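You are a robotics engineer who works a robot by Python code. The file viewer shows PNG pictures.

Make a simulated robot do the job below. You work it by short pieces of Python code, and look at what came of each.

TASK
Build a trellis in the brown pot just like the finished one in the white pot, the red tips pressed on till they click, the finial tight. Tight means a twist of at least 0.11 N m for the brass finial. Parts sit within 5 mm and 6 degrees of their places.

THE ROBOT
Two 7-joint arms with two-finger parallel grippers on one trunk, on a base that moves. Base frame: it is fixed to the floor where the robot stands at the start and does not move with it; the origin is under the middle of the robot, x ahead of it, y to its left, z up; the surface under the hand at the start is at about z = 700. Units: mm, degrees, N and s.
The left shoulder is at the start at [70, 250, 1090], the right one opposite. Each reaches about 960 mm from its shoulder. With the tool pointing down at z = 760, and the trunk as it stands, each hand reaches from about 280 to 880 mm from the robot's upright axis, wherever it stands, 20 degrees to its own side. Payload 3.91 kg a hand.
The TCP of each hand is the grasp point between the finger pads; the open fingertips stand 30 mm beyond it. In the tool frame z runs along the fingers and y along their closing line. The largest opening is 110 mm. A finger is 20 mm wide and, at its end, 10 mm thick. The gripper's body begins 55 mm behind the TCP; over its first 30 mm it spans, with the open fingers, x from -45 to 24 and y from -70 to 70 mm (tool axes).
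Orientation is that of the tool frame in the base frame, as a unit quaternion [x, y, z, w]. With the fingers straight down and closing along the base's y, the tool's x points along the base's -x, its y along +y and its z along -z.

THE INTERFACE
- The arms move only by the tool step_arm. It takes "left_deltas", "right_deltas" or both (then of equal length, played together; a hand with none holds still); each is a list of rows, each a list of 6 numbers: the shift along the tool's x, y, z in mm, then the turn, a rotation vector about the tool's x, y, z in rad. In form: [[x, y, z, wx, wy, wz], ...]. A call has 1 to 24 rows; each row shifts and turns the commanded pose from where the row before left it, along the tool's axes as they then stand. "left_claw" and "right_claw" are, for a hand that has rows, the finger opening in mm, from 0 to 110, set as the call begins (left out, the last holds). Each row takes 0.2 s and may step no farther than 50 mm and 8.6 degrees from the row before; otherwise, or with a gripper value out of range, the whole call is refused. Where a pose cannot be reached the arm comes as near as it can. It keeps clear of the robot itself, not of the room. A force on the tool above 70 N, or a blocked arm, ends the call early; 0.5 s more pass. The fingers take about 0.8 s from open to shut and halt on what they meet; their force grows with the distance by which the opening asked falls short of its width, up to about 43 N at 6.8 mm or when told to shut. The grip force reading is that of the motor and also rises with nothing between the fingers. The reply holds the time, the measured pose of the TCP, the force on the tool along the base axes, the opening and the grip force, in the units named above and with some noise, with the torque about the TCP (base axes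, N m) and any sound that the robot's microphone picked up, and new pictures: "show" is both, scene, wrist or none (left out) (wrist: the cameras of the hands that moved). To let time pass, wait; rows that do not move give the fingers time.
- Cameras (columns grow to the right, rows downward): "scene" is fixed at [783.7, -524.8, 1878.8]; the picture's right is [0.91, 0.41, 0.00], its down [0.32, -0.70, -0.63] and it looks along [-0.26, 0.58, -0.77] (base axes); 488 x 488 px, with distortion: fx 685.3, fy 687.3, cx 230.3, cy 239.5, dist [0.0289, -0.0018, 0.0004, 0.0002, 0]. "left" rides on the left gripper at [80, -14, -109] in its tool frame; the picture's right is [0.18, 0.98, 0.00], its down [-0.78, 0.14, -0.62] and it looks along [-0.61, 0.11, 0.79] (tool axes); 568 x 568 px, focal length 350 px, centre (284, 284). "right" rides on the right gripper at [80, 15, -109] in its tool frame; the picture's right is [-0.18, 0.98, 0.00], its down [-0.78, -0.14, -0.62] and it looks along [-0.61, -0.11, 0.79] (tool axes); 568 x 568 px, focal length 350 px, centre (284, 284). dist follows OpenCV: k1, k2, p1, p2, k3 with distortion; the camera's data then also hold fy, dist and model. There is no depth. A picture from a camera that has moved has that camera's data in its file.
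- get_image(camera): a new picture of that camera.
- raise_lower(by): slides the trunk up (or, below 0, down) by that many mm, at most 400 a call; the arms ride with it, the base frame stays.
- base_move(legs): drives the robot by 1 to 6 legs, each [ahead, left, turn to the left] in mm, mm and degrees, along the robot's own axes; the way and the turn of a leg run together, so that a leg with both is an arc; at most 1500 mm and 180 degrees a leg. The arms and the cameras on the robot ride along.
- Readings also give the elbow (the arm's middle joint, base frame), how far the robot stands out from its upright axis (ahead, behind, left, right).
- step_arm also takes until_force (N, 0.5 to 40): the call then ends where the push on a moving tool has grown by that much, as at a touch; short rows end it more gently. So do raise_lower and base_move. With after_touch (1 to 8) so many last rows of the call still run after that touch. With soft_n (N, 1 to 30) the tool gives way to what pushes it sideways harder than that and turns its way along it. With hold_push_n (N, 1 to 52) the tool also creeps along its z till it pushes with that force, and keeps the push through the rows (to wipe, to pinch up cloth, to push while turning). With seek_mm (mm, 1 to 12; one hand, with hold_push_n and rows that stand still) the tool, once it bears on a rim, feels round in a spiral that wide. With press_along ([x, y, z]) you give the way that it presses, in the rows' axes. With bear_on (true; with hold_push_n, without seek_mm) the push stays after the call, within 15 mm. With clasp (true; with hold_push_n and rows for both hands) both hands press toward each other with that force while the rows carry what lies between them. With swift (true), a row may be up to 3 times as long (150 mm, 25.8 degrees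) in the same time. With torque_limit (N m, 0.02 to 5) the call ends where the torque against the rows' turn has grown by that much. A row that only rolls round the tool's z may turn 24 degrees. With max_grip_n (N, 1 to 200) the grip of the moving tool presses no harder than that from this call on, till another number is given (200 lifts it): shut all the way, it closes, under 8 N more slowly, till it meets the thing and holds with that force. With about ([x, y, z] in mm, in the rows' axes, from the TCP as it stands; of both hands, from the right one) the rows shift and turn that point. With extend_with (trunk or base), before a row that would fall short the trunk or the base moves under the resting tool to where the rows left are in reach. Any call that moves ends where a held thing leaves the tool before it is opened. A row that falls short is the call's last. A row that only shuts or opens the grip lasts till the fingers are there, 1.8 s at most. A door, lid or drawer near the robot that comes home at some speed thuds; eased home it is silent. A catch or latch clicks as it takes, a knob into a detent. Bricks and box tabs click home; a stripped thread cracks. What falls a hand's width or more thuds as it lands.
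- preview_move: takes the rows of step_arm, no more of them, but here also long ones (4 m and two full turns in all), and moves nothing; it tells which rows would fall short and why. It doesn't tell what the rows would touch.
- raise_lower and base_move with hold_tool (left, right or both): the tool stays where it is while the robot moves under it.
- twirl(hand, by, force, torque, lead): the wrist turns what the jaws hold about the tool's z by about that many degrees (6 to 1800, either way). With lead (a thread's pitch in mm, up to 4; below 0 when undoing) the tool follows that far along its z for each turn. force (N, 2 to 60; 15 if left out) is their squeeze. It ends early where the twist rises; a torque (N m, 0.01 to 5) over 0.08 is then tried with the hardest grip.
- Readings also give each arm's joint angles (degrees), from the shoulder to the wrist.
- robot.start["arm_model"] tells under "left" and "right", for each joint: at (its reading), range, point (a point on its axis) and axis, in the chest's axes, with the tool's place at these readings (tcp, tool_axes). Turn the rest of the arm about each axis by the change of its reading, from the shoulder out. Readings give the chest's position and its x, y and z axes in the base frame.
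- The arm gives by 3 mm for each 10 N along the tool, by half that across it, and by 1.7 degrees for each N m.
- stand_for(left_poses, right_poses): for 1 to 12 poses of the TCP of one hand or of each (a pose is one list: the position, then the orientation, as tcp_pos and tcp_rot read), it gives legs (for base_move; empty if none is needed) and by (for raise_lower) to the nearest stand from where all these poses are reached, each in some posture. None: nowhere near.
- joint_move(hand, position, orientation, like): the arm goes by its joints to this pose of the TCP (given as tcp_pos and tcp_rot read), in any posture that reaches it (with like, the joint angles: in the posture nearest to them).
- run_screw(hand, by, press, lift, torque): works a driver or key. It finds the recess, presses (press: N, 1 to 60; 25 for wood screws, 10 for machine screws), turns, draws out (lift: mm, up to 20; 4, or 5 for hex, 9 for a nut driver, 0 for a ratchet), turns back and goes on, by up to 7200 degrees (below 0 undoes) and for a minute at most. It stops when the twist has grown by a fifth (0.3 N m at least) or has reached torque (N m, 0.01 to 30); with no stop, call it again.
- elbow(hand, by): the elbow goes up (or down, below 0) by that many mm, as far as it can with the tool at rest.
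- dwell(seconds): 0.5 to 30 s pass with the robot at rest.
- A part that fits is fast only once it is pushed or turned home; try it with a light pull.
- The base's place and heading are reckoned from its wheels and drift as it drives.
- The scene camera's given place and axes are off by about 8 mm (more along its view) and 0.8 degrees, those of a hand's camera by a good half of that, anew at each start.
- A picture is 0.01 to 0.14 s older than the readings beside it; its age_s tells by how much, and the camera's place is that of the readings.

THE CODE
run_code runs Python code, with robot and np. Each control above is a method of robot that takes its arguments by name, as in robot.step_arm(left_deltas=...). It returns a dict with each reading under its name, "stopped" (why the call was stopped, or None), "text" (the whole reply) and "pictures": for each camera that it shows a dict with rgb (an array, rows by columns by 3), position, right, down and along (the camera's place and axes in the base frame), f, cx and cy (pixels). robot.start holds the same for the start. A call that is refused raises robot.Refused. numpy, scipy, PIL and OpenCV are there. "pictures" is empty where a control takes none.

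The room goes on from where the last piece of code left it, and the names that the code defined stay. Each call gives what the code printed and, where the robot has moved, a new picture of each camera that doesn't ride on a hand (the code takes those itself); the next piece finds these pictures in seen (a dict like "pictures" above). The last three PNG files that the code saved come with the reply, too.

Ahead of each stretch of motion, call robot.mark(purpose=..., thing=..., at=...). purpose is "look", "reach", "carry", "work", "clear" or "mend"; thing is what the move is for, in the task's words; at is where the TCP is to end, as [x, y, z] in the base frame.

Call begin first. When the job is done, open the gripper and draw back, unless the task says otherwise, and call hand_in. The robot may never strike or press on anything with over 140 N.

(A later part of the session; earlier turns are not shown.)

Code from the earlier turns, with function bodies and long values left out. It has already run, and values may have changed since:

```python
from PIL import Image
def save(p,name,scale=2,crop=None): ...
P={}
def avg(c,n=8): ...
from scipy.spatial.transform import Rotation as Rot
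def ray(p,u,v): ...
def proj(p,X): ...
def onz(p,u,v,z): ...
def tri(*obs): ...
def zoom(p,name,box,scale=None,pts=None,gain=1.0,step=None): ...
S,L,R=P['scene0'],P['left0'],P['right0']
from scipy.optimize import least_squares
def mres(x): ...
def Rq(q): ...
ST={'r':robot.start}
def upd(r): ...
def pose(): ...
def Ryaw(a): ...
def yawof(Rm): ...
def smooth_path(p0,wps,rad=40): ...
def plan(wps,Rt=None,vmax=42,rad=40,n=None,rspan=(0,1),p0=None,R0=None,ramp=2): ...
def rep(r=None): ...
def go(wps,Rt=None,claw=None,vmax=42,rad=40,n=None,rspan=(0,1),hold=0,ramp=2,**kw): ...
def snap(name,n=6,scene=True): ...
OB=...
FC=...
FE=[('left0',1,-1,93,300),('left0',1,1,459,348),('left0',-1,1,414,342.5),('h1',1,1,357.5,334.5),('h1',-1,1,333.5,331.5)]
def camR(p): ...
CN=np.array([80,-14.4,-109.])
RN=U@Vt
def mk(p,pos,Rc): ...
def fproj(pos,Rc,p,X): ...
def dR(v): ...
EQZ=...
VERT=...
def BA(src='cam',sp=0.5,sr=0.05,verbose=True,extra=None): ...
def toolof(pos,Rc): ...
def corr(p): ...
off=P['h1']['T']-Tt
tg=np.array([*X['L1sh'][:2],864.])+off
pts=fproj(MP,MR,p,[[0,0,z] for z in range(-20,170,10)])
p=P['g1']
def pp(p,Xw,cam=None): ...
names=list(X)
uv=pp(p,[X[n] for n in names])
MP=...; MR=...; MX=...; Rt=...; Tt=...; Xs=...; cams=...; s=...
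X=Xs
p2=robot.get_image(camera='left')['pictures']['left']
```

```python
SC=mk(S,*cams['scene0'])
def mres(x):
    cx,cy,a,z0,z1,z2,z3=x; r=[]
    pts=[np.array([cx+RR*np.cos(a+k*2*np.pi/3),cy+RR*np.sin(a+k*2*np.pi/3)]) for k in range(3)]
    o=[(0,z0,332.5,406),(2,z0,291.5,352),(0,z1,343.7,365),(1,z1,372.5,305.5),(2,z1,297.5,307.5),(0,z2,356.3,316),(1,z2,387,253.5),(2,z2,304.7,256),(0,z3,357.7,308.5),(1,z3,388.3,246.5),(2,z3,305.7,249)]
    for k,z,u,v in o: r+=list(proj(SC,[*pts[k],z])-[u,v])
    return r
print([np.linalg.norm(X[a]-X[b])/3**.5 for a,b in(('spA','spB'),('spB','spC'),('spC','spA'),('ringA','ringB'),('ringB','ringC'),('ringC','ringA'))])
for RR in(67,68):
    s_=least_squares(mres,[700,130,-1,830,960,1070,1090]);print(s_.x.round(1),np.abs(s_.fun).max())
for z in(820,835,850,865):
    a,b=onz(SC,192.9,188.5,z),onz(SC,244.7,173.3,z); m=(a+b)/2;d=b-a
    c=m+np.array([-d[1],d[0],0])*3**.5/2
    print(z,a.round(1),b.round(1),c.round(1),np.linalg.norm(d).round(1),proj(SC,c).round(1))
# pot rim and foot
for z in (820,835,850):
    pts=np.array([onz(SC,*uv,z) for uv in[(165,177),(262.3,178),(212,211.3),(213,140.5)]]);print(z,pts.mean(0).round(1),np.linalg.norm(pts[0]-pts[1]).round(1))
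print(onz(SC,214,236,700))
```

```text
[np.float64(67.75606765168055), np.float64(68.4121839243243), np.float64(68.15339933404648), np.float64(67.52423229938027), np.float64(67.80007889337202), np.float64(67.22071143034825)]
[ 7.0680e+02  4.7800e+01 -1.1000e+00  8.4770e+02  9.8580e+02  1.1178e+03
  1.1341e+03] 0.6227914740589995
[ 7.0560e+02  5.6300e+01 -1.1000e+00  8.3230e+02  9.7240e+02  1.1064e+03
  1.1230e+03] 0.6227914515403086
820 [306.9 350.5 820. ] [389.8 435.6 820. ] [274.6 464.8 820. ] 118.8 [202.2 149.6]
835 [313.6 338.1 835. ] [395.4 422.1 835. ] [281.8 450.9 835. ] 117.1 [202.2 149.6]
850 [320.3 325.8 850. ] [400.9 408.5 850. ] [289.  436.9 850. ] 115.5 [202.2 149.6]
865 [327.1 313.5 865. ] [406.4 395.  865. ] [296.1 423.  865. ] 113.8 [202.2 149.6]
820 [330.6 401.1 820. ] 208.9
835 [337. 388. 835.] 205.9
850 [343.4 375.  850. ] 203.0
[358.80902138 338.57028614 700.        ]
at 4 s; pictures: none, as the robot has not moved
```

```python
AM=robot.start['arm_model']['left']
def FK(q):
    Rr=np.eye(3);t=np.zeros(3);pts=[]
    for i in range(7):
        ax=np.array(AM['axis'][i]);ax=ax/np.linalg.norm(ax);pt=np.array(AM['point'][i])
        pts.append(Rr@pt+t)
        Ri=Rot.from_rotvec(ax*np.radians(q[i]-AM['at'][i])).as_matrix()
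        t=Rr@(pt-Ri@pt)+t;Rr=Rr@Ri
    return Rr@np.array(AM['tcp'])+t,Rr@np.array(AM['tool_axes']).T,np.array(pts)
q=np.array(ST['r']['left_joint angles']);print(FK(q)[0]+ST['r']['chest position'],ST['r']['left_tcp_pos'])
for e in(2,20,60,96,130,140,144):
    q2=q.copy();q2[3]=e;pt=FK(q2)[2];print(e,np.linalg.norm(pt[5]-pt[1]).round(1))
lo,hi=np.array(AM['range']).T
def IK(pos,yaw,tz,q0):
    Rt=Ryaw(yaw);tg=np.array(pos)-[4,2,1089+tz]
    def f(q):
        p_,R_,_=FK(q);return np.r_[p_-tg,200*Rot.from_matrix(R_.T@Rt).as_rotvec(),0.01*(q-q0)]
    s=least_squares(f,np.clip(q0,lo+1.1,hi-1.1),bounds=(lo+1,hi-1));return s.x.round(),np.abs(s.fun[:6]).max().round(1)
for tz in(0,100,170,300,400):
    print('trunk',tz)
    for pos in[(312,340,960),(312,340,1030),(312,340,1120),(312,340,1200),(280,454,1030),(280,454,1200)]:
        print('  ',pos,*IK(pos,17,tz,q))
```

```text
[578.11218969 450.08097786 870.16099624] [581.4, 451.4, 865.7]
2 770.6
20 765.3
60 687.1
96 545.5
130 362.8
140 302.4
144 277.6
trunk 0
   (312, 340, 960) [  78.   85.  -64.  143.  104. -100.   76.] 9.4
   (312, 340, 1030) [ 119.   84.  -91.  142.  115. -104.   79.] 0.0
   (312, 340, 1120) [ 130.   78.  -88.  134.  127. -112.   81.] 0.0
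   (312, 340, 1200) [ 157.   71. -109.  124.  135. -114.   77.] 0.0
   (280, 454, 1030) [ 113.  103.  -83.  137.  109. -114.   55.] 0.0
   (280, 454, 1200) [  38.  123.   -3.  120.  133. -106.   42.] 0.0
trunk 100
   (312, 340, 960) [ 58.  86. -67. 143.  85. -87.  74.] 11.3
   (312, 340, 1030) [ 69.  86. -62. 143.  99. -96.  75.] 12.0
   (312, 340, 1120) [ 118.   84.  -92.  143.  113. -103.   78.] 0.0
   (312, 340, 1200) [ 128.   79.  -88.  136.  125. -111.   80.] 0.0
   (280, 454, 1030) [103. 109. -94. 141.  94. -98.  50.] 0.0
   (280, 454, 1200) [  71.  103.  -35.  131.  120. -114.   54.] 0.0
trunk 170
   (312, 340, 960) [  80.   84. -105.  143.   70.  -76.   78.] 1.7
   (312, 340, 1030) [ 58.  86. -67. 143.  85. -87.  74.] 11.3
   (312, 340, 1120) [ 75.  85. -63. 143. 102. -99.  75.] 10.4
   (312, 340, 1200) [ 119.   84.  -91.  142.  115. -104.   79.] 0.0
   (280, 454, 1030) [  96.  109. -103.  141.   83.  -87.   49.] 0.0
   (280, 454, 1200) [ 113.  103.  -83.  137.  109. -114.   55.] 0.0
trunk 300
   (312, 340, 960) [  71.   74. -119.  132.   51.  -61.   86.] 0.0
   (312, 340, 1030) [  81.   80. -119.  139.   60.  -68.   82.] 0.0
   (312, 340, 1120) [ 63.  85. -81. 143.  77. -82.  75.] 6.8
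   (312, 340, 1200) [ 63.  86. -62. 143.  93. -93.  74.] 12.9
   (280, 454, 1030) [  86.  101. -122.  134.   65.  -65.   55.] 0.0
   (280, 454, 1200) [100. 110. -98. 142.  89. -93.  49.] 0.0
trunk 400
   (312, 340, 960) [  57.   66. -116.  119.   43.  -53.   90.] 0.0
   (312, 340, 1030) [  67.   72. -119.  128.   48.  -58.   88.] 0.0
   (312, 340, 1120) [  80.   79. -119.  138.   58.  -67.   83.] 0.0
   (312, 340, 1200) [ 72.  85. -95. 143.  72. -78.  77.] 3.5
   (280, 454, 1030) [  76.   89. -129.  124.   54.  -49.   66.] 0.0
   (280, 454, 1200) [  91.  107. -112.  139.   74.  -77.   51.] 0.0
at 4 s; pictures: none, as the robot has not moved
```

```python
X0_=dict(X)
robot.mark(purpose='reach',thing='long cane',at=list(pose()[0]))
r=upd(robot.step_arm(left_deltas=[[0]*6],left_claw=0));rep()
p=snap('g1c',scene=False)
robot.mark(purpose='carry',thing='long cane',at=list(pose()[0]+[0,0,115]))
r=upd(robot.raise_lower(by=115));rep()
p=snap('u1')
zoom(P['g1c'],'a.png',(200,100,360,340),4,pts=fproj(MP,MR,p,[[0,0,z] for z in range(-20,170,10)]),gain=1.3)
zoom(p,'b.png',(160,60,400,340),4,pts=fproj(MP,MR,p,[[0,0,z] for z in range(-20,170,10)]),gain=1.3)
zoom(P['s_u1'],'c.png',(290,100,400,260),6,gain=1.3)
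```

```text
t 5.1 pos [579.8, 451.2, 865.7] yaw 17.61 zaxis [-3.e-04  2.e-03 -1.e+00] F [-0.6, 0.8, 1.3] Tq [0.02, -0.02, 0.0] w 10.9 gf 42.3 stop None
   joints [99.4, 66.4, -106.5, 96.0, 92.7, -81.7, 46.6] elbow [245.6, 607.1, 1110.6] trunk [-525.0, 415.0] base [2.6, -0.3, -0.0]
   | left joints allow a turn about the tool's z of: [210.0, -120.0]
t 7.0 pos [582.1, 450.5, 978.9] yaw 17.61 zaxis [-3.e-04  2.e-03 -1.e+00] F [-0.3, -0.1, -0.1] Tq [0.02, -0.02, 0.01] w 10.9 gf 43.1 stop None
   joints [99.3, 66.3, -106.8, 95.9, 92.6, -81.3, 46.6] elbow [248.6, 610.7, 1226.9] trunk [-640.0, 300.0] base [2.6, -0.3, -0.0]
at 7 s; pictures: scene, a.png, b.png, c.png
```

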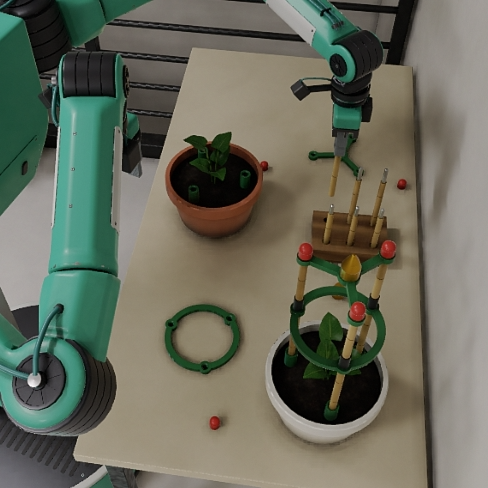

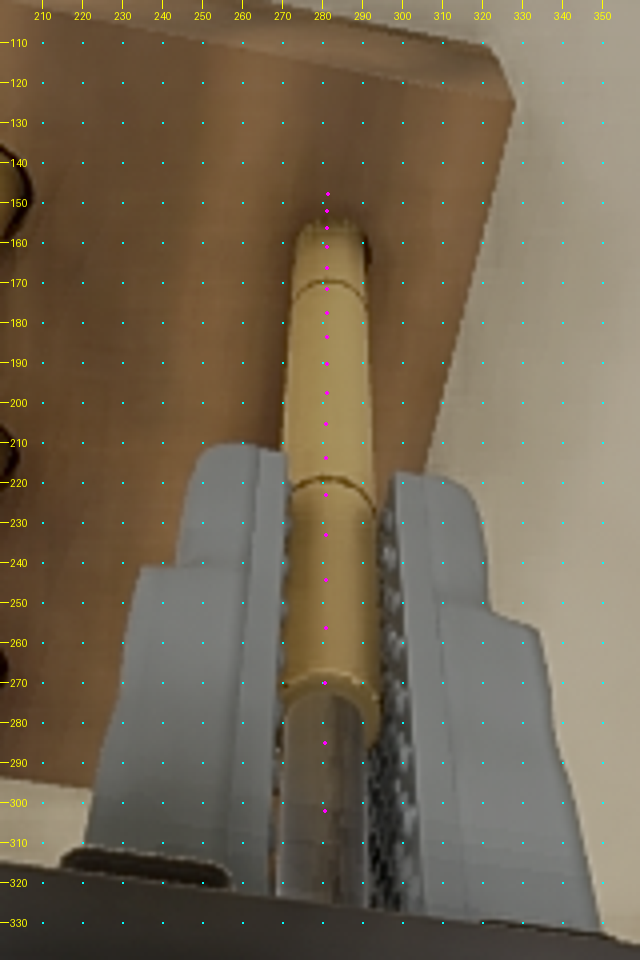

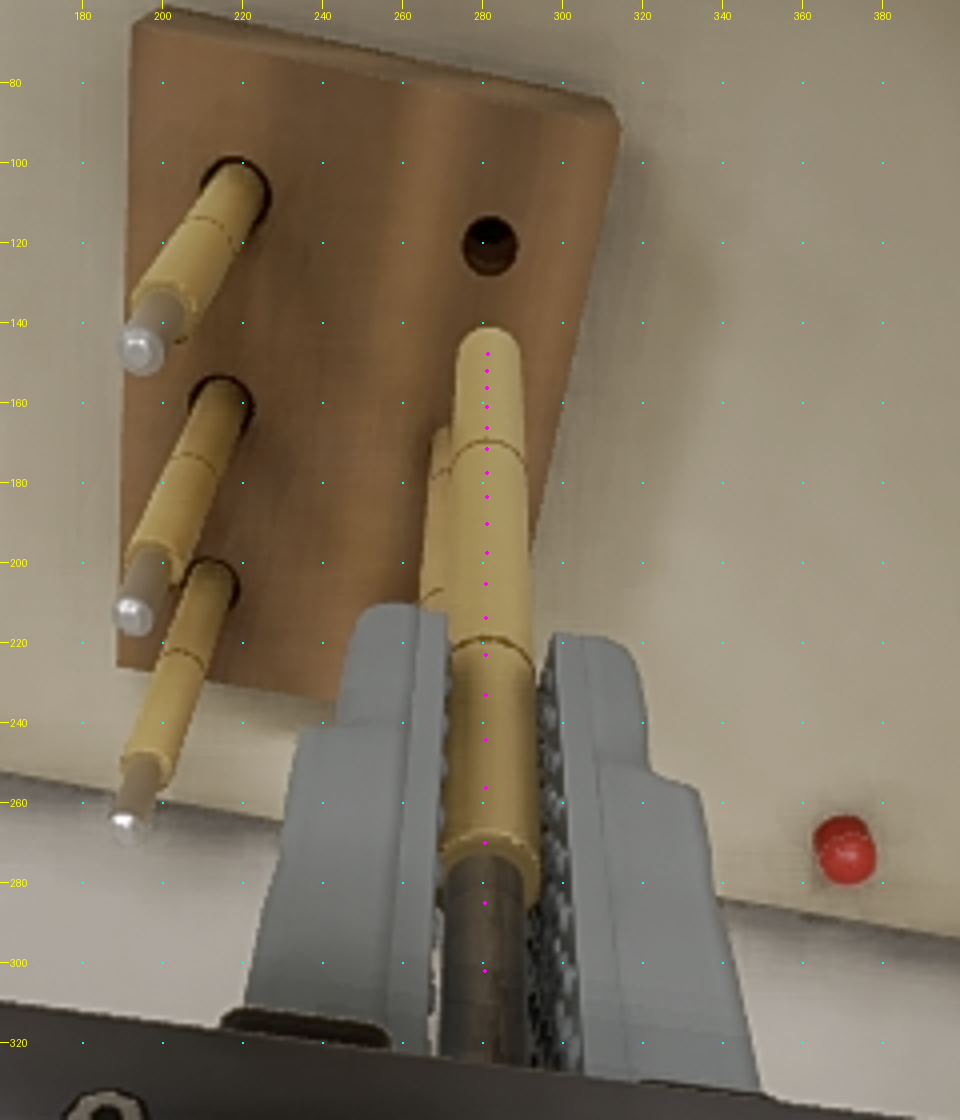

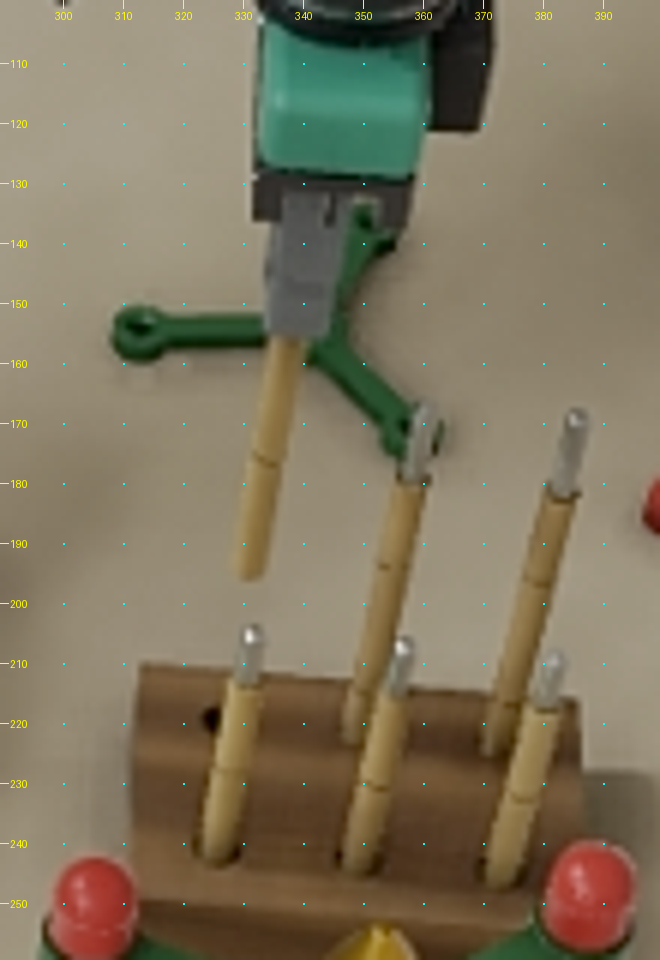

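```python
print(ST['r']['right_tcp_pos'],ST['r']['right_tcp_rot'])
p=P['u1'];print(toolof(*corr(p))[0])
print(tri((mk(p,*corr(p)),281.5,148.5),(SC,331,194)))
robot.mark(purpose='carry',thing='long cane',at=[280,454,1050])
r=upd(robot.base_move(legs=[[-70,30,0]]));rep()
p=snap('u2')
T,Rm=pose()
rows,ps=plan([T+[-40,-5,85],(330,458,1075),(281,454,1050)],17.5,rad=50)
print(ps.round());print(robot.preview_move(left_deltas=rows)['text'])
save(p,'a.png',2)
```

```text
[346.2, 35.6, 1151.5] [-0.001, 1.0, -0.002, -0.002]
[579.06176522 450.73471242 979.01885995]
(array([579.1, 451.3, 821.3]), [0.7, 0.7])
t 8.7 pos [511.1, 481.4, 980.5] yaw 17.49 zaxis [ 0.0017  0.0023 -1.    ] F [-0.3, 0.0, 0.0] Tq [0.0, -0.01, 0.04] w 10.9 gf 42.8 stop None
   joints [99.3, 66.3, -106.8, 96.0, 92.6, -81.2, 46.5] elbow [175.6, 640.6, 1228.0] trunk [-640.0, 300.0] base [-72.1, 27.2, -0.1]
[[ 511.  481.  980.]
 [ 505.  481.  993.]
 [ 494.  479. 1017.]
 [ 471.  476. 1049.]
 [ 436.  472. 1067.]
 [ 397.  467. 1071.]
 [ 357.  462. 1072.]
 [ 318.  457. 1065.]
 [ 293.  455. 1056.]
 [ 281.  454. 1050.]]
every row is in reach
at 9 s; pictures: scene, a.png
```

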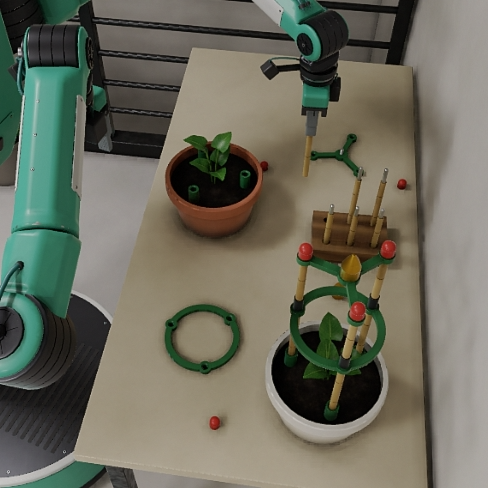

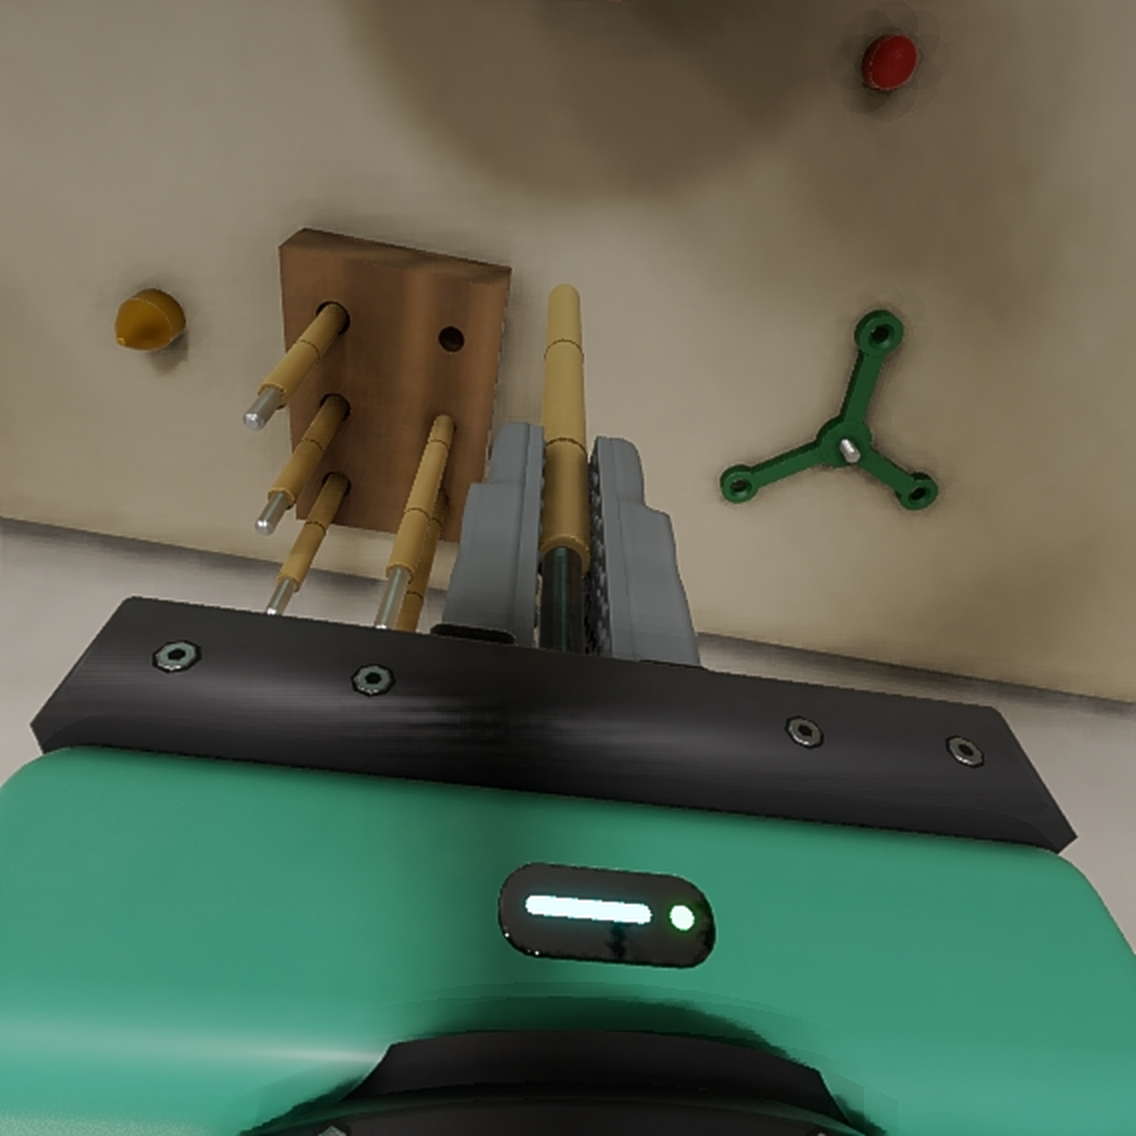

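```python
T,Rm=pose()
r=go([T+[-40,5,75],(325,488,1070),(281,455,1050)],17.5,rad=50)
p=snap('hC')
zoom(p,'a.png',(60,30,400,340),3,gain=1.6)
zoom(P['s_hC'],'b.png',(150,70,280,245),6,gain=1.6)
names=list(X); uv=pp(P['u2'],[X[n] for n in names])
print({n:tuple(map(float,u.round(1))) for n,u in zip(names,uv) if 0<u[0]<568 and 0<u[1]<345})
zoom(P['u2'],'c.png',(50,10,480,320),3,pts=uv,gain=1.3,step=20)
```

```text
t 10.8 pos [281.6, 455.4, 1049.3] yaw 17.61 zaxis [ 4.e-03  6.e-04 -1.e+00] F [0.1, -0.2, -0.2] Tq [-0.01, 0.02, -0.01] w 10.9 gf 43.3 stop None
   joints [104.5, 94.8, -96.6, 135.6, 94.5, -96.1, 58.8] elbow [-12.7, 681.4, 1196.9] trunk [-640.0, 300.0] base [-71.9, 27.1, -0.1]
   | left joints allow a turn about the tool's z of: [230.0, -110.0]
{'L1': (195.0, 260.9), 'L1sh': (204.0, 235.1), 'L2': (193.3, 314.7), 'L2sh': (201.5, 287.2), 'L3sh': (199.2, 329.1), 'S1': (128.3, 210.3), 'S1sh': (137.6, 198.3), 'S2': (133.6, 263.2), 'S2sh': (141.7, 250.0), 'S3': (137.9, 306.5), 'b1': (256.4, 133.3), 'b3': (152.6, 113.5), 'c1': (254.4, 144.3), 'c2': (237.7, 271.9), 'c3': (140.3, 123.0), 'c4': (148.8, 258.8), 'fin': (61.4, 171.0), 'hS1': (167.4, 158.5), 'hS2': (168.1, 203.8), 'hS3': (168.9, 242.1), 'spA': (441.8, 167.0), 'spB': (460.5, 246.2), 'spC': (370.5, 242.6), 'stud': (427.4, 227.0), 'tip3': (326.9, 297.3)}
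at 11 s; pictures: scene, a.png, b.png, c.png
```

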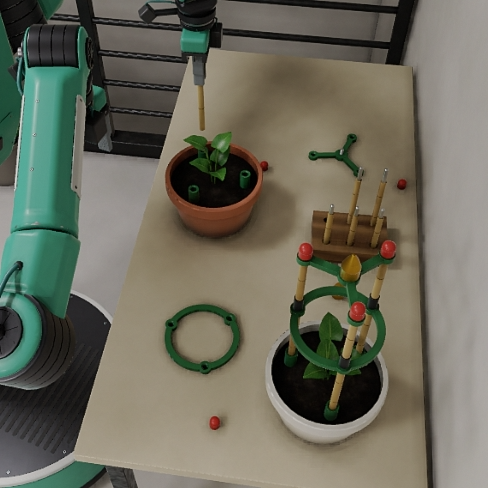

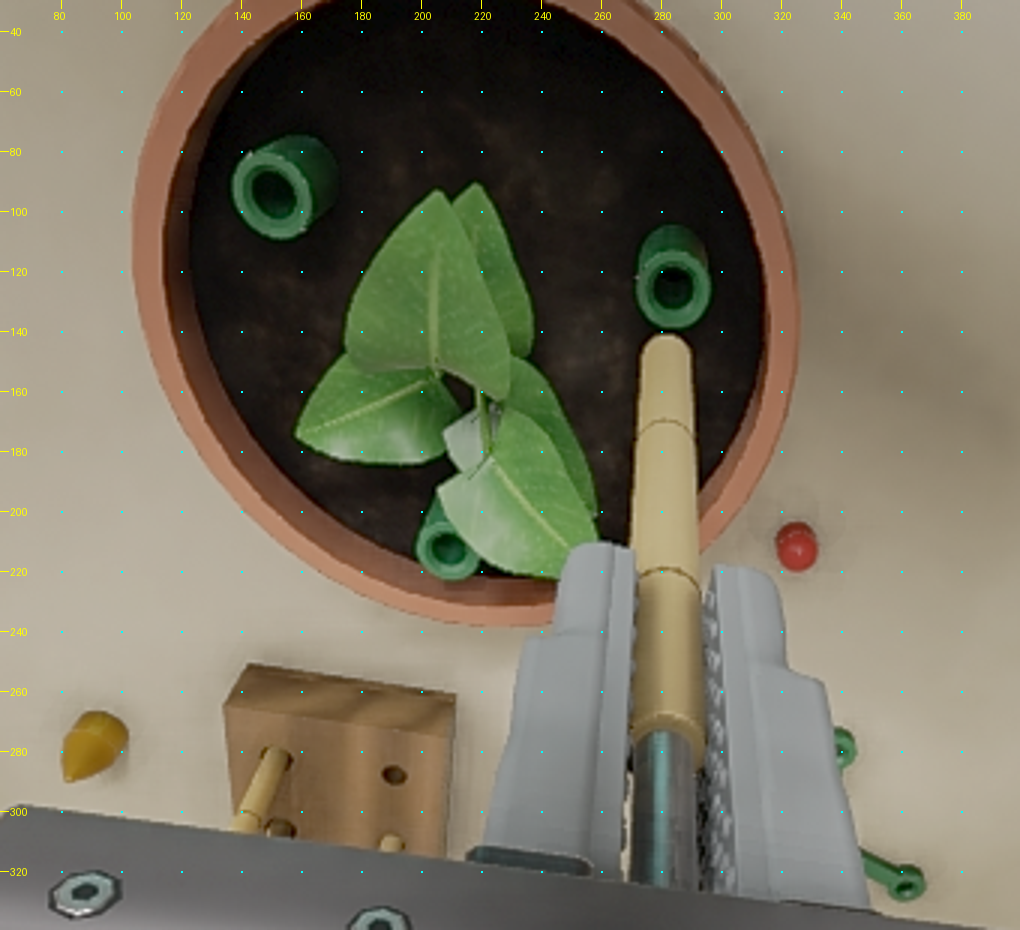

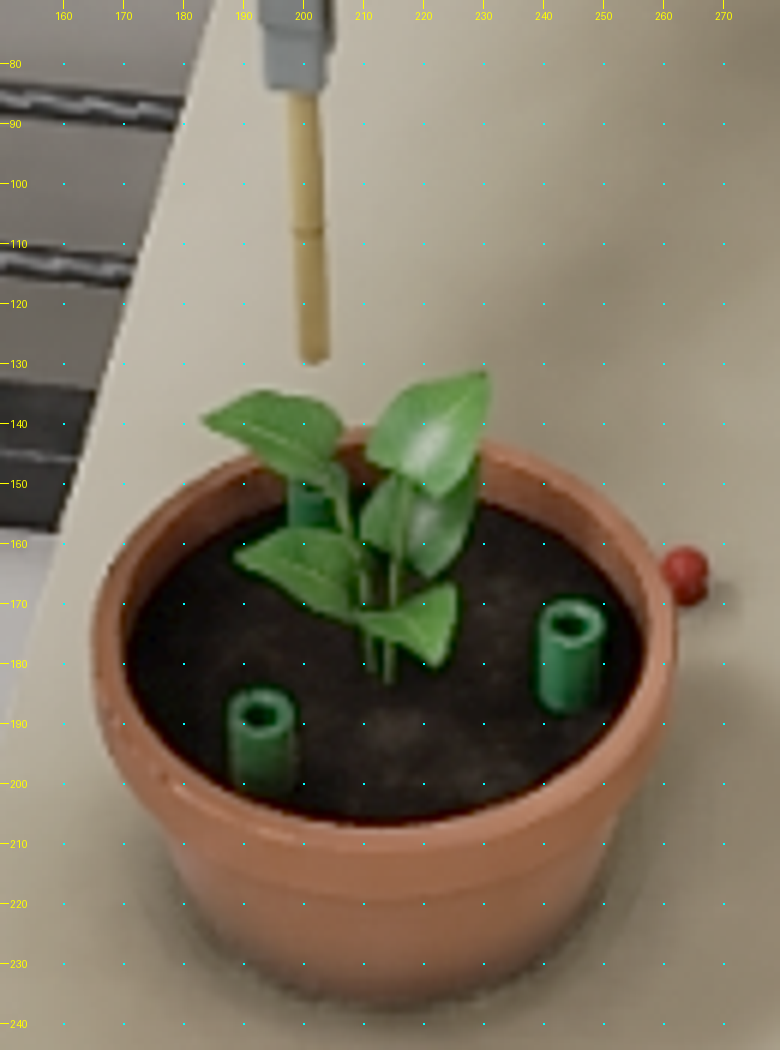

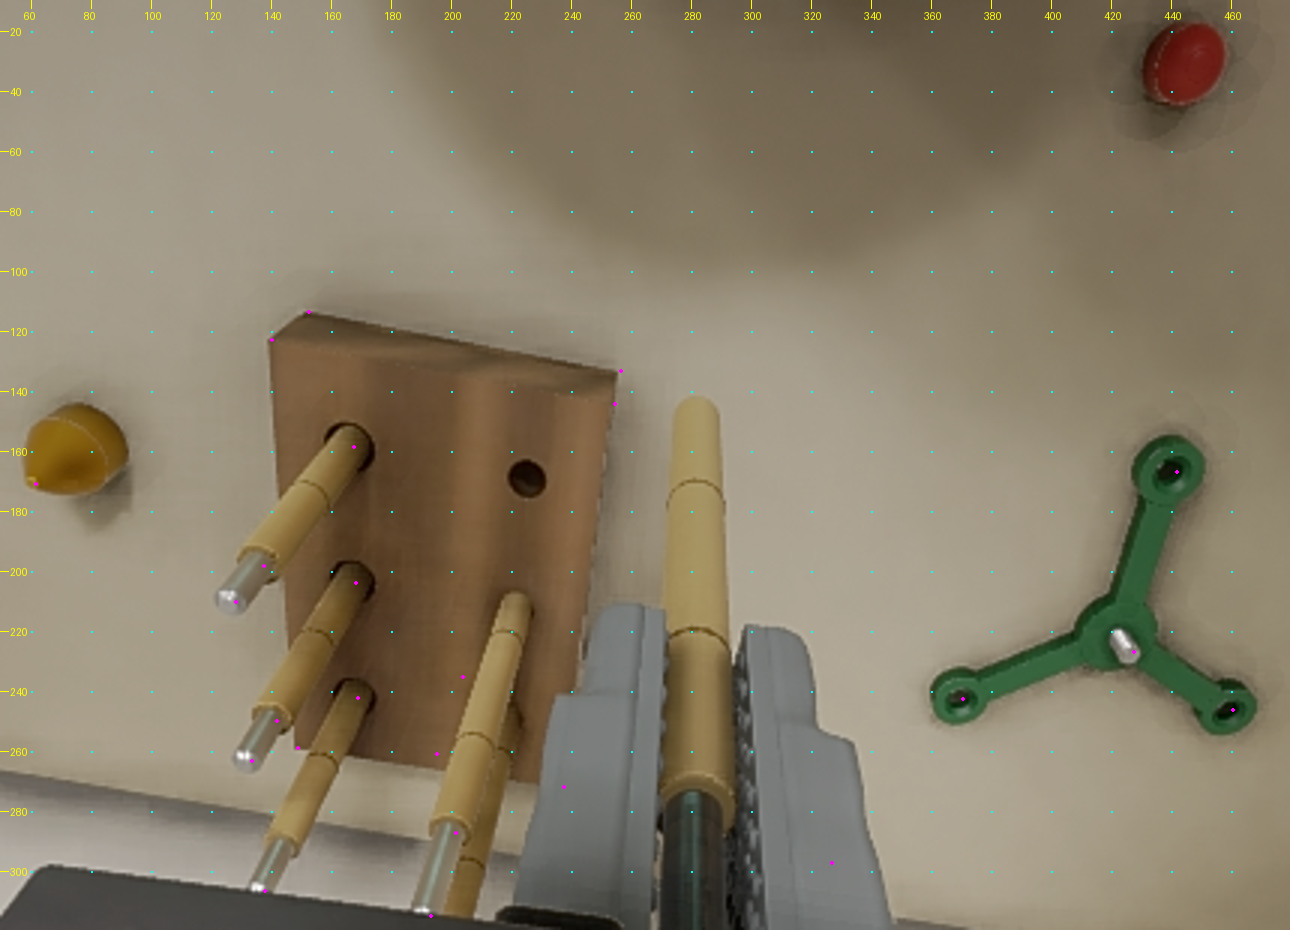

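```python
from scipy.ndimage import map_coordinates
def onzc(cam,p,u,v,z): return onz(mk(p,*cam),u,v,z)
def sample(p,uv,ch=None):
    a=p['rgb'].astype(float)
    return np.stack([map_coordinates(a[...,k],[uv[:,1],uv[:,0]],order=3 if ch=='c' else 1,mode='nearest') for k in range(3)],1)
def fitcircle(p,cam,c,r,tol=1.5,arc=(0,360),fixr=False,it=3,B=np.eye(3),pol=0):
    c=np.array(c,float); ang=np.radians(np.linspace(*arc,72,endpoint=False))
    D=np.outer(np.cos(ang),B[:,0])+np.outer(np.sin(ang),B[:,1])
    for i in range(it):
        ds=np.arange(-tol-.4,tol+.41,0.05)
        pts=c+D[:,None]*(r+ds)[None,:,None]
        v=np.sqrt(sample(p,fproj(*cam,p,pts.reshape(-1,3)))).reshape(len(ang),-1,3)
        dv=v[:,16:]-v[:,:-16]
        g=np.linalg.norm(dv,axis=2) if pol==0 else np.maximum(0,pol*dv.sum(2))
        g=g+1e-9
        dd=ds[8:-8]; gm=g.max(1,keepdims=True); w=np.maximum(0,g-0.8*gm); e=(w*dd).sum(1)/w.sum(1)
        wt=np.minimum(1,gm[:,0]/np.median(gm))
        f=lambda x:wt*(e-x[0]*np.cos(ang)-x[1]*np.sin(ang)-(0 if fixr else x[2]))
        x=least_squares(f,[0,0,0],loss='cauchy',f_scale=0.2).x
        c=c+B[:,0]*x[0]+B[:,1]*x[1]; r+=0 if fixr else x[2]; tol=max(0.7,tol*0.7)
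    return c,r,float(np.median(np.abs(f(x))))
def circ(c,r,n=24,B=np.eye(3)):
    a=np.linspace(0,2*np.pi,n,endpoint=False);return np.array(c)+r*(np.outer(np.cos(a),B[:,0])+np.outer(np.sin(a),B[:,1]))
def panel(items,name,size=330):
    ims=[]
    for p,uv,half,pts in items:
        zoom(p,'/tmp/t.png',(uv[0]-half,uv[1]-half,uv[0]+half,uv[1]+half),max(1,size//(2*half)),pts=pts,gain=1.5);ims.append(Image.open('/tmp/t.png').copy())
    W=max(i.width for i in ims);H=max(i.height for i in ims);nc=min(3,len(ims));nr=-(-len(ims)//nc)
    o=Image.new('RGB',(W*nc,H*nr))
    for i,im in enumerate(ims): o.paste(im,(i%nc*W,i//nc*H))
    o.save(name)
p=P['hC'];cam=corr(p);it=[];OB['hC']={}
for n,uv in dict(kA=(150,94.5),kB=(209,212.5),kC=(283.7,126)).items():
    c,r_,e=fitcircle(p,cam,onzc(cam,p,*uv,832),11,pol=-1)
    c2,r2,e2=fitcircle(p,cam,c,8.3,tol=1,pol=1)
    print(n,c.round(2),round(r_,2),round(e,2),c2.round(2),round(r2,2),round(e2,2))
    OB['hC'][n]=tuple(pp(p,[(c+c2)/2])[0]);it.append((p,uv,22,pp(p,np.r_[circ(c,r_),circ(c2,r2),[c]])))
for n,uv in dict(c1=(209,275),c3=(134,265),hL1=(191,287.5),fin=(82,289),tip2=(324.7,211.5),spB=(361,323.5)).items(): it.append((p,uv,22,None))
panel(it,'a.png',400)
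zoom(P['u2'],'b.png',(110,100,270,280),6,gain=1.3)
```

```text
kA [308.96 344.33 832.  ] 11.08 0.11 [309.28 344.18 832.  ] 8.0 0.1
kB [389.9  427.48 832.  ] 11.17 0.08 [390.87 427.77 832.  ] 8.02 0.14
kC [277.47 456.22 832.  ] 11.13 0.15 [277.65 456.44 832.  ] 8.18 0.14
at 11 s; pictures: t.png, a.png, b.png
```

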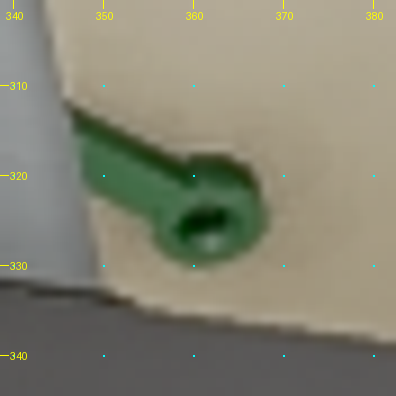

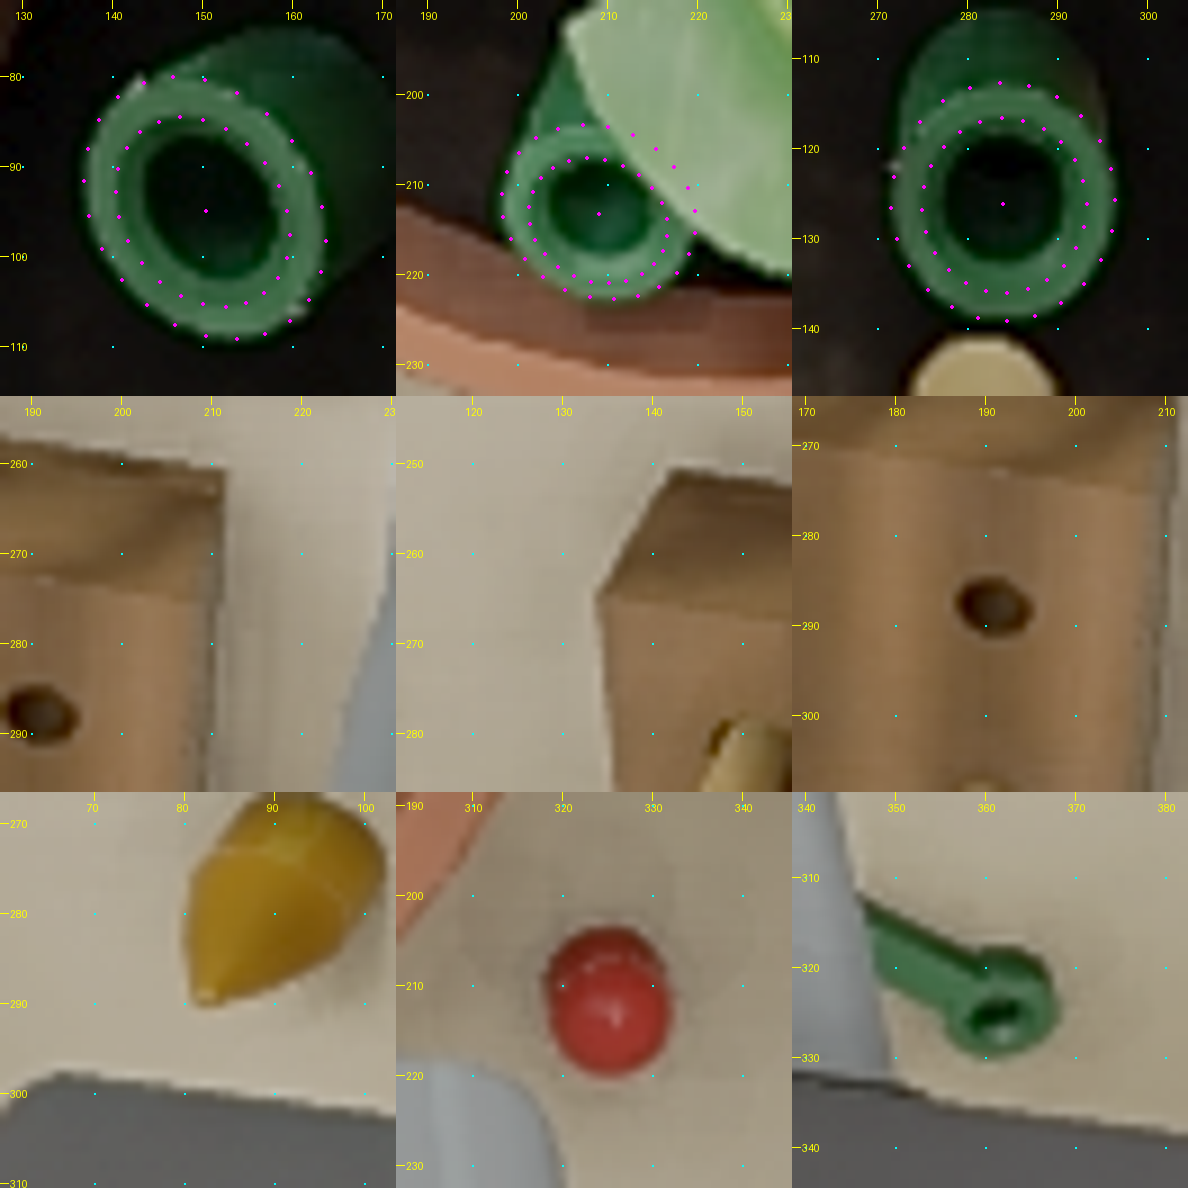

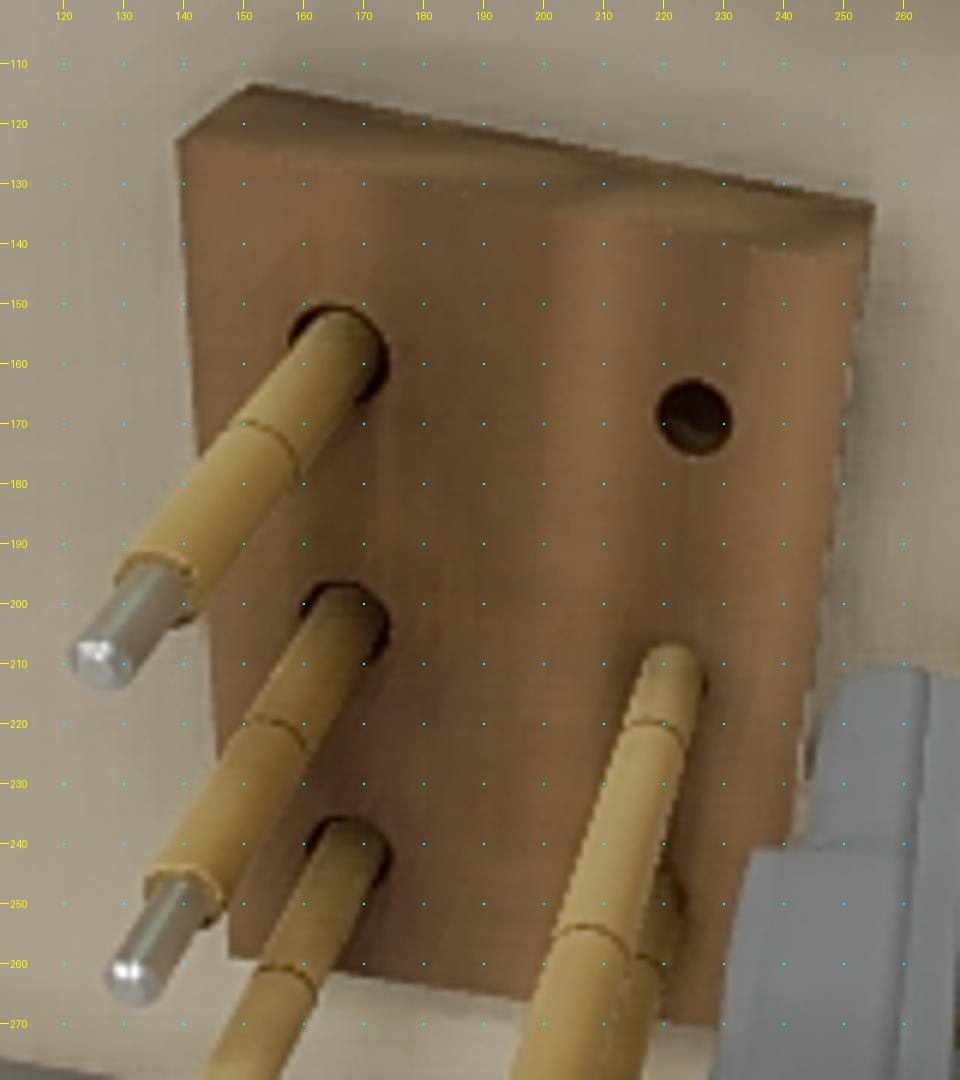

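```python
OB['hC'].update(c1=(209.3,275.3),b1=(211.5,260.8),b3=(142,250.6),c3=(133.7,264.8),hL1=(190.9,287.8),fin=(82.3,289),tip2=(325,211.6),spB=(361.3,325.3))
OB['hC']['kB']=(209.2,213.1)
OB['u2']=dict(b3=(151.3,113.5),c3=(138.8,123),b1=(255.3,133.5),c4=(147.5,259),hL1=(225.1,168.9),hS1=(165.8,158.7),hS2=(166.8,203.7),hS3=(167.6,241.8),S1=(126.3,209),S2=(131.7,262),S1sh=(135.7,197.8),S2sh=(140,248.8),fin=(59.8,170.3),spA=(439.7,167),spB=(458,246),spC=(368.7,242.3),stud=(425.3,227),tip2=(444,30.5))
OB['u1']=dict(hL1=(281.8,120.7),hS1=(218.3,107.3),hS2=(214.7,161),hS3=(212,206),S1=(194.6,146.8),S2=(192.6,213),S3=(191,264.7),c4=(188.5,225.8),c3=(192.5,65.7),c1=(314.8,91),tip3=(370.6,271.7))
OB['scene0'].update(kA=(192.9,188.5),kB=(244.7,173.3),tip2=(263.6,165.5))
EQZ[2]=EQZ[2]+('hL1',); EQZ[-1]=('tip1','tip2','tip3'); EQZ.append(('kA','kB','kC')); VERT[0]=('L1','L1sh','hL1')
STAND={k:0 for k in('left0','h1','g1','u1')}
def BA(verbose=True,sp=0.8,sr=0.12):
    names=sorted({k for o in OB.values() for k in o}); lp=[k for k in OB if k not in('scene0','right0')]
    X0=[]
    for n in names:
        o=[(P[k],*OB[k][n]) for k in OB if n in OB[k]]
        X0.append(X[n] if n in X else tri(*o)[0] if len(o)>1 else onz(*o[0],832))
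    NP=24
    def unpack(x):
        cams={};m=x[0:6]
        for i,k in enumerate(lp):
            p=P[k];e=x[NP+6*i:NP+6+6*i]
            pos=(p['position']+p['T']+p['R']@CN)/2; Rc=p['Rm'] 
            pos,Rc=pos+Rc@m[:3],Rc@dR(m[3:])
            Tt=pos-Rc@dR(m[3:]).T@RN.T@(CN+RN@m[:3])
            pos,Rc=Tt+dR(e[3:])@(pos-Tt)+e[:3],dR(e[3:])@Rc
            if STAND.get(k,1)==1:
                Q=dR([0,0,x[22]]);pos=Q@pos+[x[20],x[21],0];Rc=Q@Rc
            cams[k]=(pos,Rc)
        for k,m in(('scene0',x[6:12]),('right0',x[12:18])):
            Rc=P[k]['Rm'];cams[k]=(P[k]['position']+Rc@m[:3],Rc@dR(m[3:]))
        return cams,dict(zip(names,x[NP+6*len(lp):].reshape(-1,3)))
    for k in OB:
        p=P[k];p['Rm']=camR(p) if k not in lp else Rot.from_matrix([camR(p),p['R']@RN]).mean().as_matrix()
    def res(x):
        cams,Xs=unpack(x);r=[]
        for k in OB:
            r+=list(((fproj(*cams[k],P[k],np.array([Xs[n] for n in OB[k]]))-np.array(list(OB[k].values())))/0.4).ravel())
        mp,mR=CN+RN@x[:3],RN@dR(x[3:6])
        for k,sx,sy,u,v in FC: r+=list((fproj(mp,mR,L,[sx*x[18],sy*(P[k]['w']/2+x[19]),30])[0]-[u,v])/0.5)
        for k,sx,sy,u,v in FE:
            a,b=fproj(mp,mR,L,[[sx*x[18],sy*(P[k]['w']/2+x[19]),z] for z in(30,-20)]);d=(b-a)/np.linalg.norm(b-a)
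            r.append((d[0]*(v-a[1])-d[1]*(u-a[0]))/0.7)
        r+=list(x[:6]/[4,4,7,.5,.5,.5])+list(x[6:12]/[6,6,12,.7,.7,.7])+list(x[12:18]/[4,4,7,.5,.5,.5])+[(x[18]-10)/1,(x[19]-.7)/.7]+list(x[20:23]/[2,2,.15])+[(x[23]-67.7)/2]
        for i in range(len(lp)): r+=list(x[NP+6*i:NP+6+6*i]/([sp]*3+[sr]*3))
        for g in EQZ:
            g=[n for n in g if n in Xs]; r+=[(Xs[n][2]-Xs[g[0]][2])/0.3 for n in g[1:]]
        for g in VERT:
            g=[n for n in g if n in Xs]
            for n in g[1:]: r+=list((Xs[n][:2]-Xs[g[0]][:2])/0.6)
        for g in('sp','ring','k'):
            for a,b in('AB','BC','CA'): r.append((np.linalg.norm(Xs[g+a]-Xs[g+b])-x[23]*3**.5)/0.3)
        return np.array(r)
    x0=np.r_[np.zeros(18),10,.7,0,0,0,67.7,np.zeros(6*len(lp)),np.ravel(X0)]
    s=least_squares(res,x0,loss='soft_l1',f_scale=2,x_scale='jac',max_nfev=25)
    cams,Xs=unpack(s.x)
    if verbose:
        print('cost',round(s.cost,1),'mount',s.x[:6].round(2),'scene',s.x[6:12].round(2),'right',s.x[12:18].round(2),'fing,base,R',s.x[18:24].round(2))
        for i,k in enumerate(lp): print('  ',k,s.x[NP+6*i:NP+6+6*i].round(2))
    return s,cams,Xs
def refit():
    global s,cams,X,MP,MR,MX,SC,BO,RR
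    s,cams,X=BA(); MP,MR=CN+RN@s.x[:3],RN@dR(s.x[3:6]); MX=s.x[:6].copy(); SC=mk(S,*cams['scene0']); BO=s.x[20:23].copy(); RR=s.x[23]
refit()
print({k:tuple(map(float,v.round(1))) for k,v in X.items()})
Tt,Rt=toolof(*cams['hC']);print(Tt,yawof(Rt),Rt[:,2],'socket in tool',Rt.T@(X['kC']-Tt))
print('foot',tri((mk(p,*cams['hC']),281.5,148.7),(SC,201.8,128)))
```

```text
cost 61.1 mount [ 0.37  1.71 -8.48 -0.37  0.33 -0.08] scene [-0.75 -4.36 -4.88 -0.67  0.18  0.35] right [ 2.    0.39 -3.24 -0.27  0.29 -0.49] fing,base,R [9.700e+00 8.500e-01 4.300e-01 3.900e-01 5.000e-02 6.794e+01]
   left0 [-0.04 -0.33  0.03 -0.08 -0.   -0.05]
   h1 [ 0.56 -0.15 -1.04 -0.01 -0.1   0.06]
   g1 [-0.38 -0.17 -0.36  0.08  0.01 -0.06]
   hC [ 0.04 -0.28  0.18 -0.02 -0.03 -0.03]
   u2 [ 0.03  0.34  0.69 -0.09  0.07  0.04]
   u1 [-0.16  0.49  0.28  0.08 -0.01  0.01]
{'L1': (580.0, 451.9, 904.2), 'L1sh': (580.0, 451.9, 870.9), 'L2': (627.6, 467.0, 904.2), 'L2sh': (627.9, 467.2, 870.9), 'L3': (675.2, 481.9, 904.3), 'L3sh': (675.7, 482.2, 870.9), 'S1': (598.4, 394.5, 852.2), 'S1sh': (598.3, 394.7, 831.2), 'S2': (645.9, 409.6, 852.2), 'S2sh': (646.1, 409.9, 831.3), 'S3': (693.4, 424.6, 852.1), 'b1': (544.2, 466.5, 699.7), 'b3': (577.3, 362.7, 699.7), 'c1': (543.8, 466.7, 738.5), 'c2': (696.0, 514.4, 738.7), 'c3': (577.1, 362.4, 738.7), 'c4': (729.4, 410.1, 738.7), 'fin': (659.6, 302.9, 741.9), 'hL1': (579.9, 451.9, 738.6), 'hS1': (597.8, 394.7, 738.7), 'hS2': (646.0, 409.8, 738.7), 'hS3': (693.6, 424.9, 738.8), 'kA': (312.1, 344.0, 828.3), 'kB': (394.2, 428.3, 828.2), 'kC': (280.2, 457.3, 828.3), 'ringA': (377.2, 92.8, 707.9), 'ringB': (478.4, 152.7, 707.9), 'ringC': (479.5, 35.0, 707.8), 'spA': (476.9, 663.8, 708.2), 'spB': (543.9, 760.3, 708.2), 'spC': (594.2, 653.7, 708.1), 'stud': (538.1, 692.1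, 723.7), 'tip1': (543.9, -60.9, 707.5), 'tip2': (381.5, 578.8, 707.5), 'tip3': (700.1, 654.3, 707.5)}
[ 280.5224779   455.56083465 1049.18162855] 17.596452235777818 [ 4.00696786e-03 -1.73314995e-04 -9.99991957e-01] socket in tool [  0.60117923   2.06630211 220.87139493]
foot (array([281.3, 455.8, 892.7]), [0.6, 0.6])
at 11 s; pictures: none, as the robot has not moved
```

```python
def meas():
    r=ST['r'];q=robot.get_image(camera='left')['pictures']['left']
    Rc=camR(q);R1=Rc@RN.T;T1=q['position']-R1@CN
    R2=Rq(r['left_tcp_rot']);T2=np.array(r['left_tcp_pos'],float)
    T=(T1+T2)/2;Rm=Rot.from_matrix([R1,R2]).mean().as_matrix();Q=dR([0,0,BO[2]])
    return Q@T+[BO[0],BO[1],0],Q@Rm
def pose(): return ST['T'].copy(),ST['R'].copy()
def upd(r,rows=None):
    ST['r']=r;T,Rm=meas()
    if rows is not None and not r['stopped']:
        Tp,Rp=pose();dist=0
        for w in rows: Tp=Tp+Rp@np.array(w[:3]);Rp=Rp@Rot.from_rotvec(w[3:]).as_matrix();dist+=np.linalg.norm(w[:3])
        if np.linalg.norm(T-Tp)<3.5:
            g=0.3 if dist<60 else 0.5
            T=Tp+g*(T-Tp);Rm=Rp@Rot.from_rotvec(g*Rot.from_matrix(Rp.T@Rm).as_rotvec()).as_matrix()
        else: print('   ! off the aim by',(T-Tp).round(1))
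    ST['T'],ST['R']=T,Rm;return r
def rep():
    r=ST['r'];T,Rm=pose()
    print('t',r['t'],'est',T.round(1),'read',r['left_tcp_pos'],'yaw %.2f'%yawof(Rm),'z',Rm[:2,2].round(4),'F',r['left_contact_force'],'Tq',r['left_wrist_torque'],'w',r['left_grip_width'],'gf',r['left_grasp_force'],'stop',r['stopped'])
    print('   joints',r['left_joint angles'],'trunk',r['trunk travel left (down, up)'][0]+525,'base',r['robot x, y, heading'])
    for l in r['text'].split('\n'):
        if not l.startswith(('t:','left_','right_','trunk travel','robot x','stands out','chest ','left joints allow')): print('   |',l)
def step(rows,claw=None,**kw):
    a=dict(left_deltas=rows,**kw)
    if claw is not None: a['left_claw']=claw
    r=upd(robot.step_arm(**a),None if any(k in kw for k in('hold_push_n','soft_n','about')) else rows);rep();return r
def go(wps,Rt=None,claw=None,vmax=42,rad=40,n=None,rspan=(0,1),hold=0,ramp=2,**kw):
    rows,ps=plan(wps,Rt,vmax,rad,n,rspan,ramp=ramp)
    rows+= [[0.]*6]*hold
    while rows:
        r=step(rows[:24],claw,**kw); rows=rows[24:]
        if r['stopped']: break
    return r
def snap(name,n=6,scene=True):
    p=avg('left',n); r=ST['r'];p['T'],p['R']=np.array(r['left_tcp_pos'],float),Rq(r['left_tcp_rot']); p['w']=r['left_grip_width']; P[name]=p
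    p['eT'],p['eR']=pose(); p['cam']=(p['eT']+p['eR']@MP,p['eR']@MR)
    if scene: P['s_'+name]=avg('scene',n)
    return p
def tc(): return (MP,MR)
ST['T'],ST['R']=toolof(*cams['hC'])
FOOT=157.
tg=X['kC']+[0,0,FOOT+9]
robot.mark(purpose='carry',thing='long cane',at=list(X['kC']+[0,0,FOOT-30]))
r=go([tg],17.5,vmax=20)
p=snap('pC')
cam=p['cam'];it=[]
for n in('kA','kB','kC'):
    c,r_,e=fitcircle(p,cam,X[n],11.2,pol=-1,fixr=True,arc=(0,360) if n!='kC' else (90,300))
    print(n,(c-X[n]).round(2),e,(p['eR'].T@(c-p['eT'])).round(2));it.append((p,pp(p,[c],cam)[0],28,pp(p,np.r_[circ(c,r_),[c]],cam)))
it.append((P['s_pC'],(202,145),20,None))
panel(it,'a.png',400)
```

```text
t 12.0 est [280.1 457.5 994.1] read [280.0, 457.5, 993.2] yaw 17.54 z [-0.0001 -0.0001] F [-0.7, 0.3, 0.3] Tq [-0.02, 0.0, -0.03] w 10.9 gf 43.5 stop None
   joints [98.0, 95.3, -100.6, 135.8, 87.5, -88.6, 58.3] trunk -115.0 base [-72.0, 27.1, -0.1]
kA [0.42 1.26 0.  ] 0.1181089942198924 [   2.83 -116.81  165.77]
kB [0.89 0.86 0.  ] 0.07677056413872752 [-101.14  -61.66  165.8 ]
kC [0.59 1.33 0.  ] 0.08676437854208695 [ -1.08   0.89 165.75]
at 12 s; pictures: scene, t.png, a.png
```

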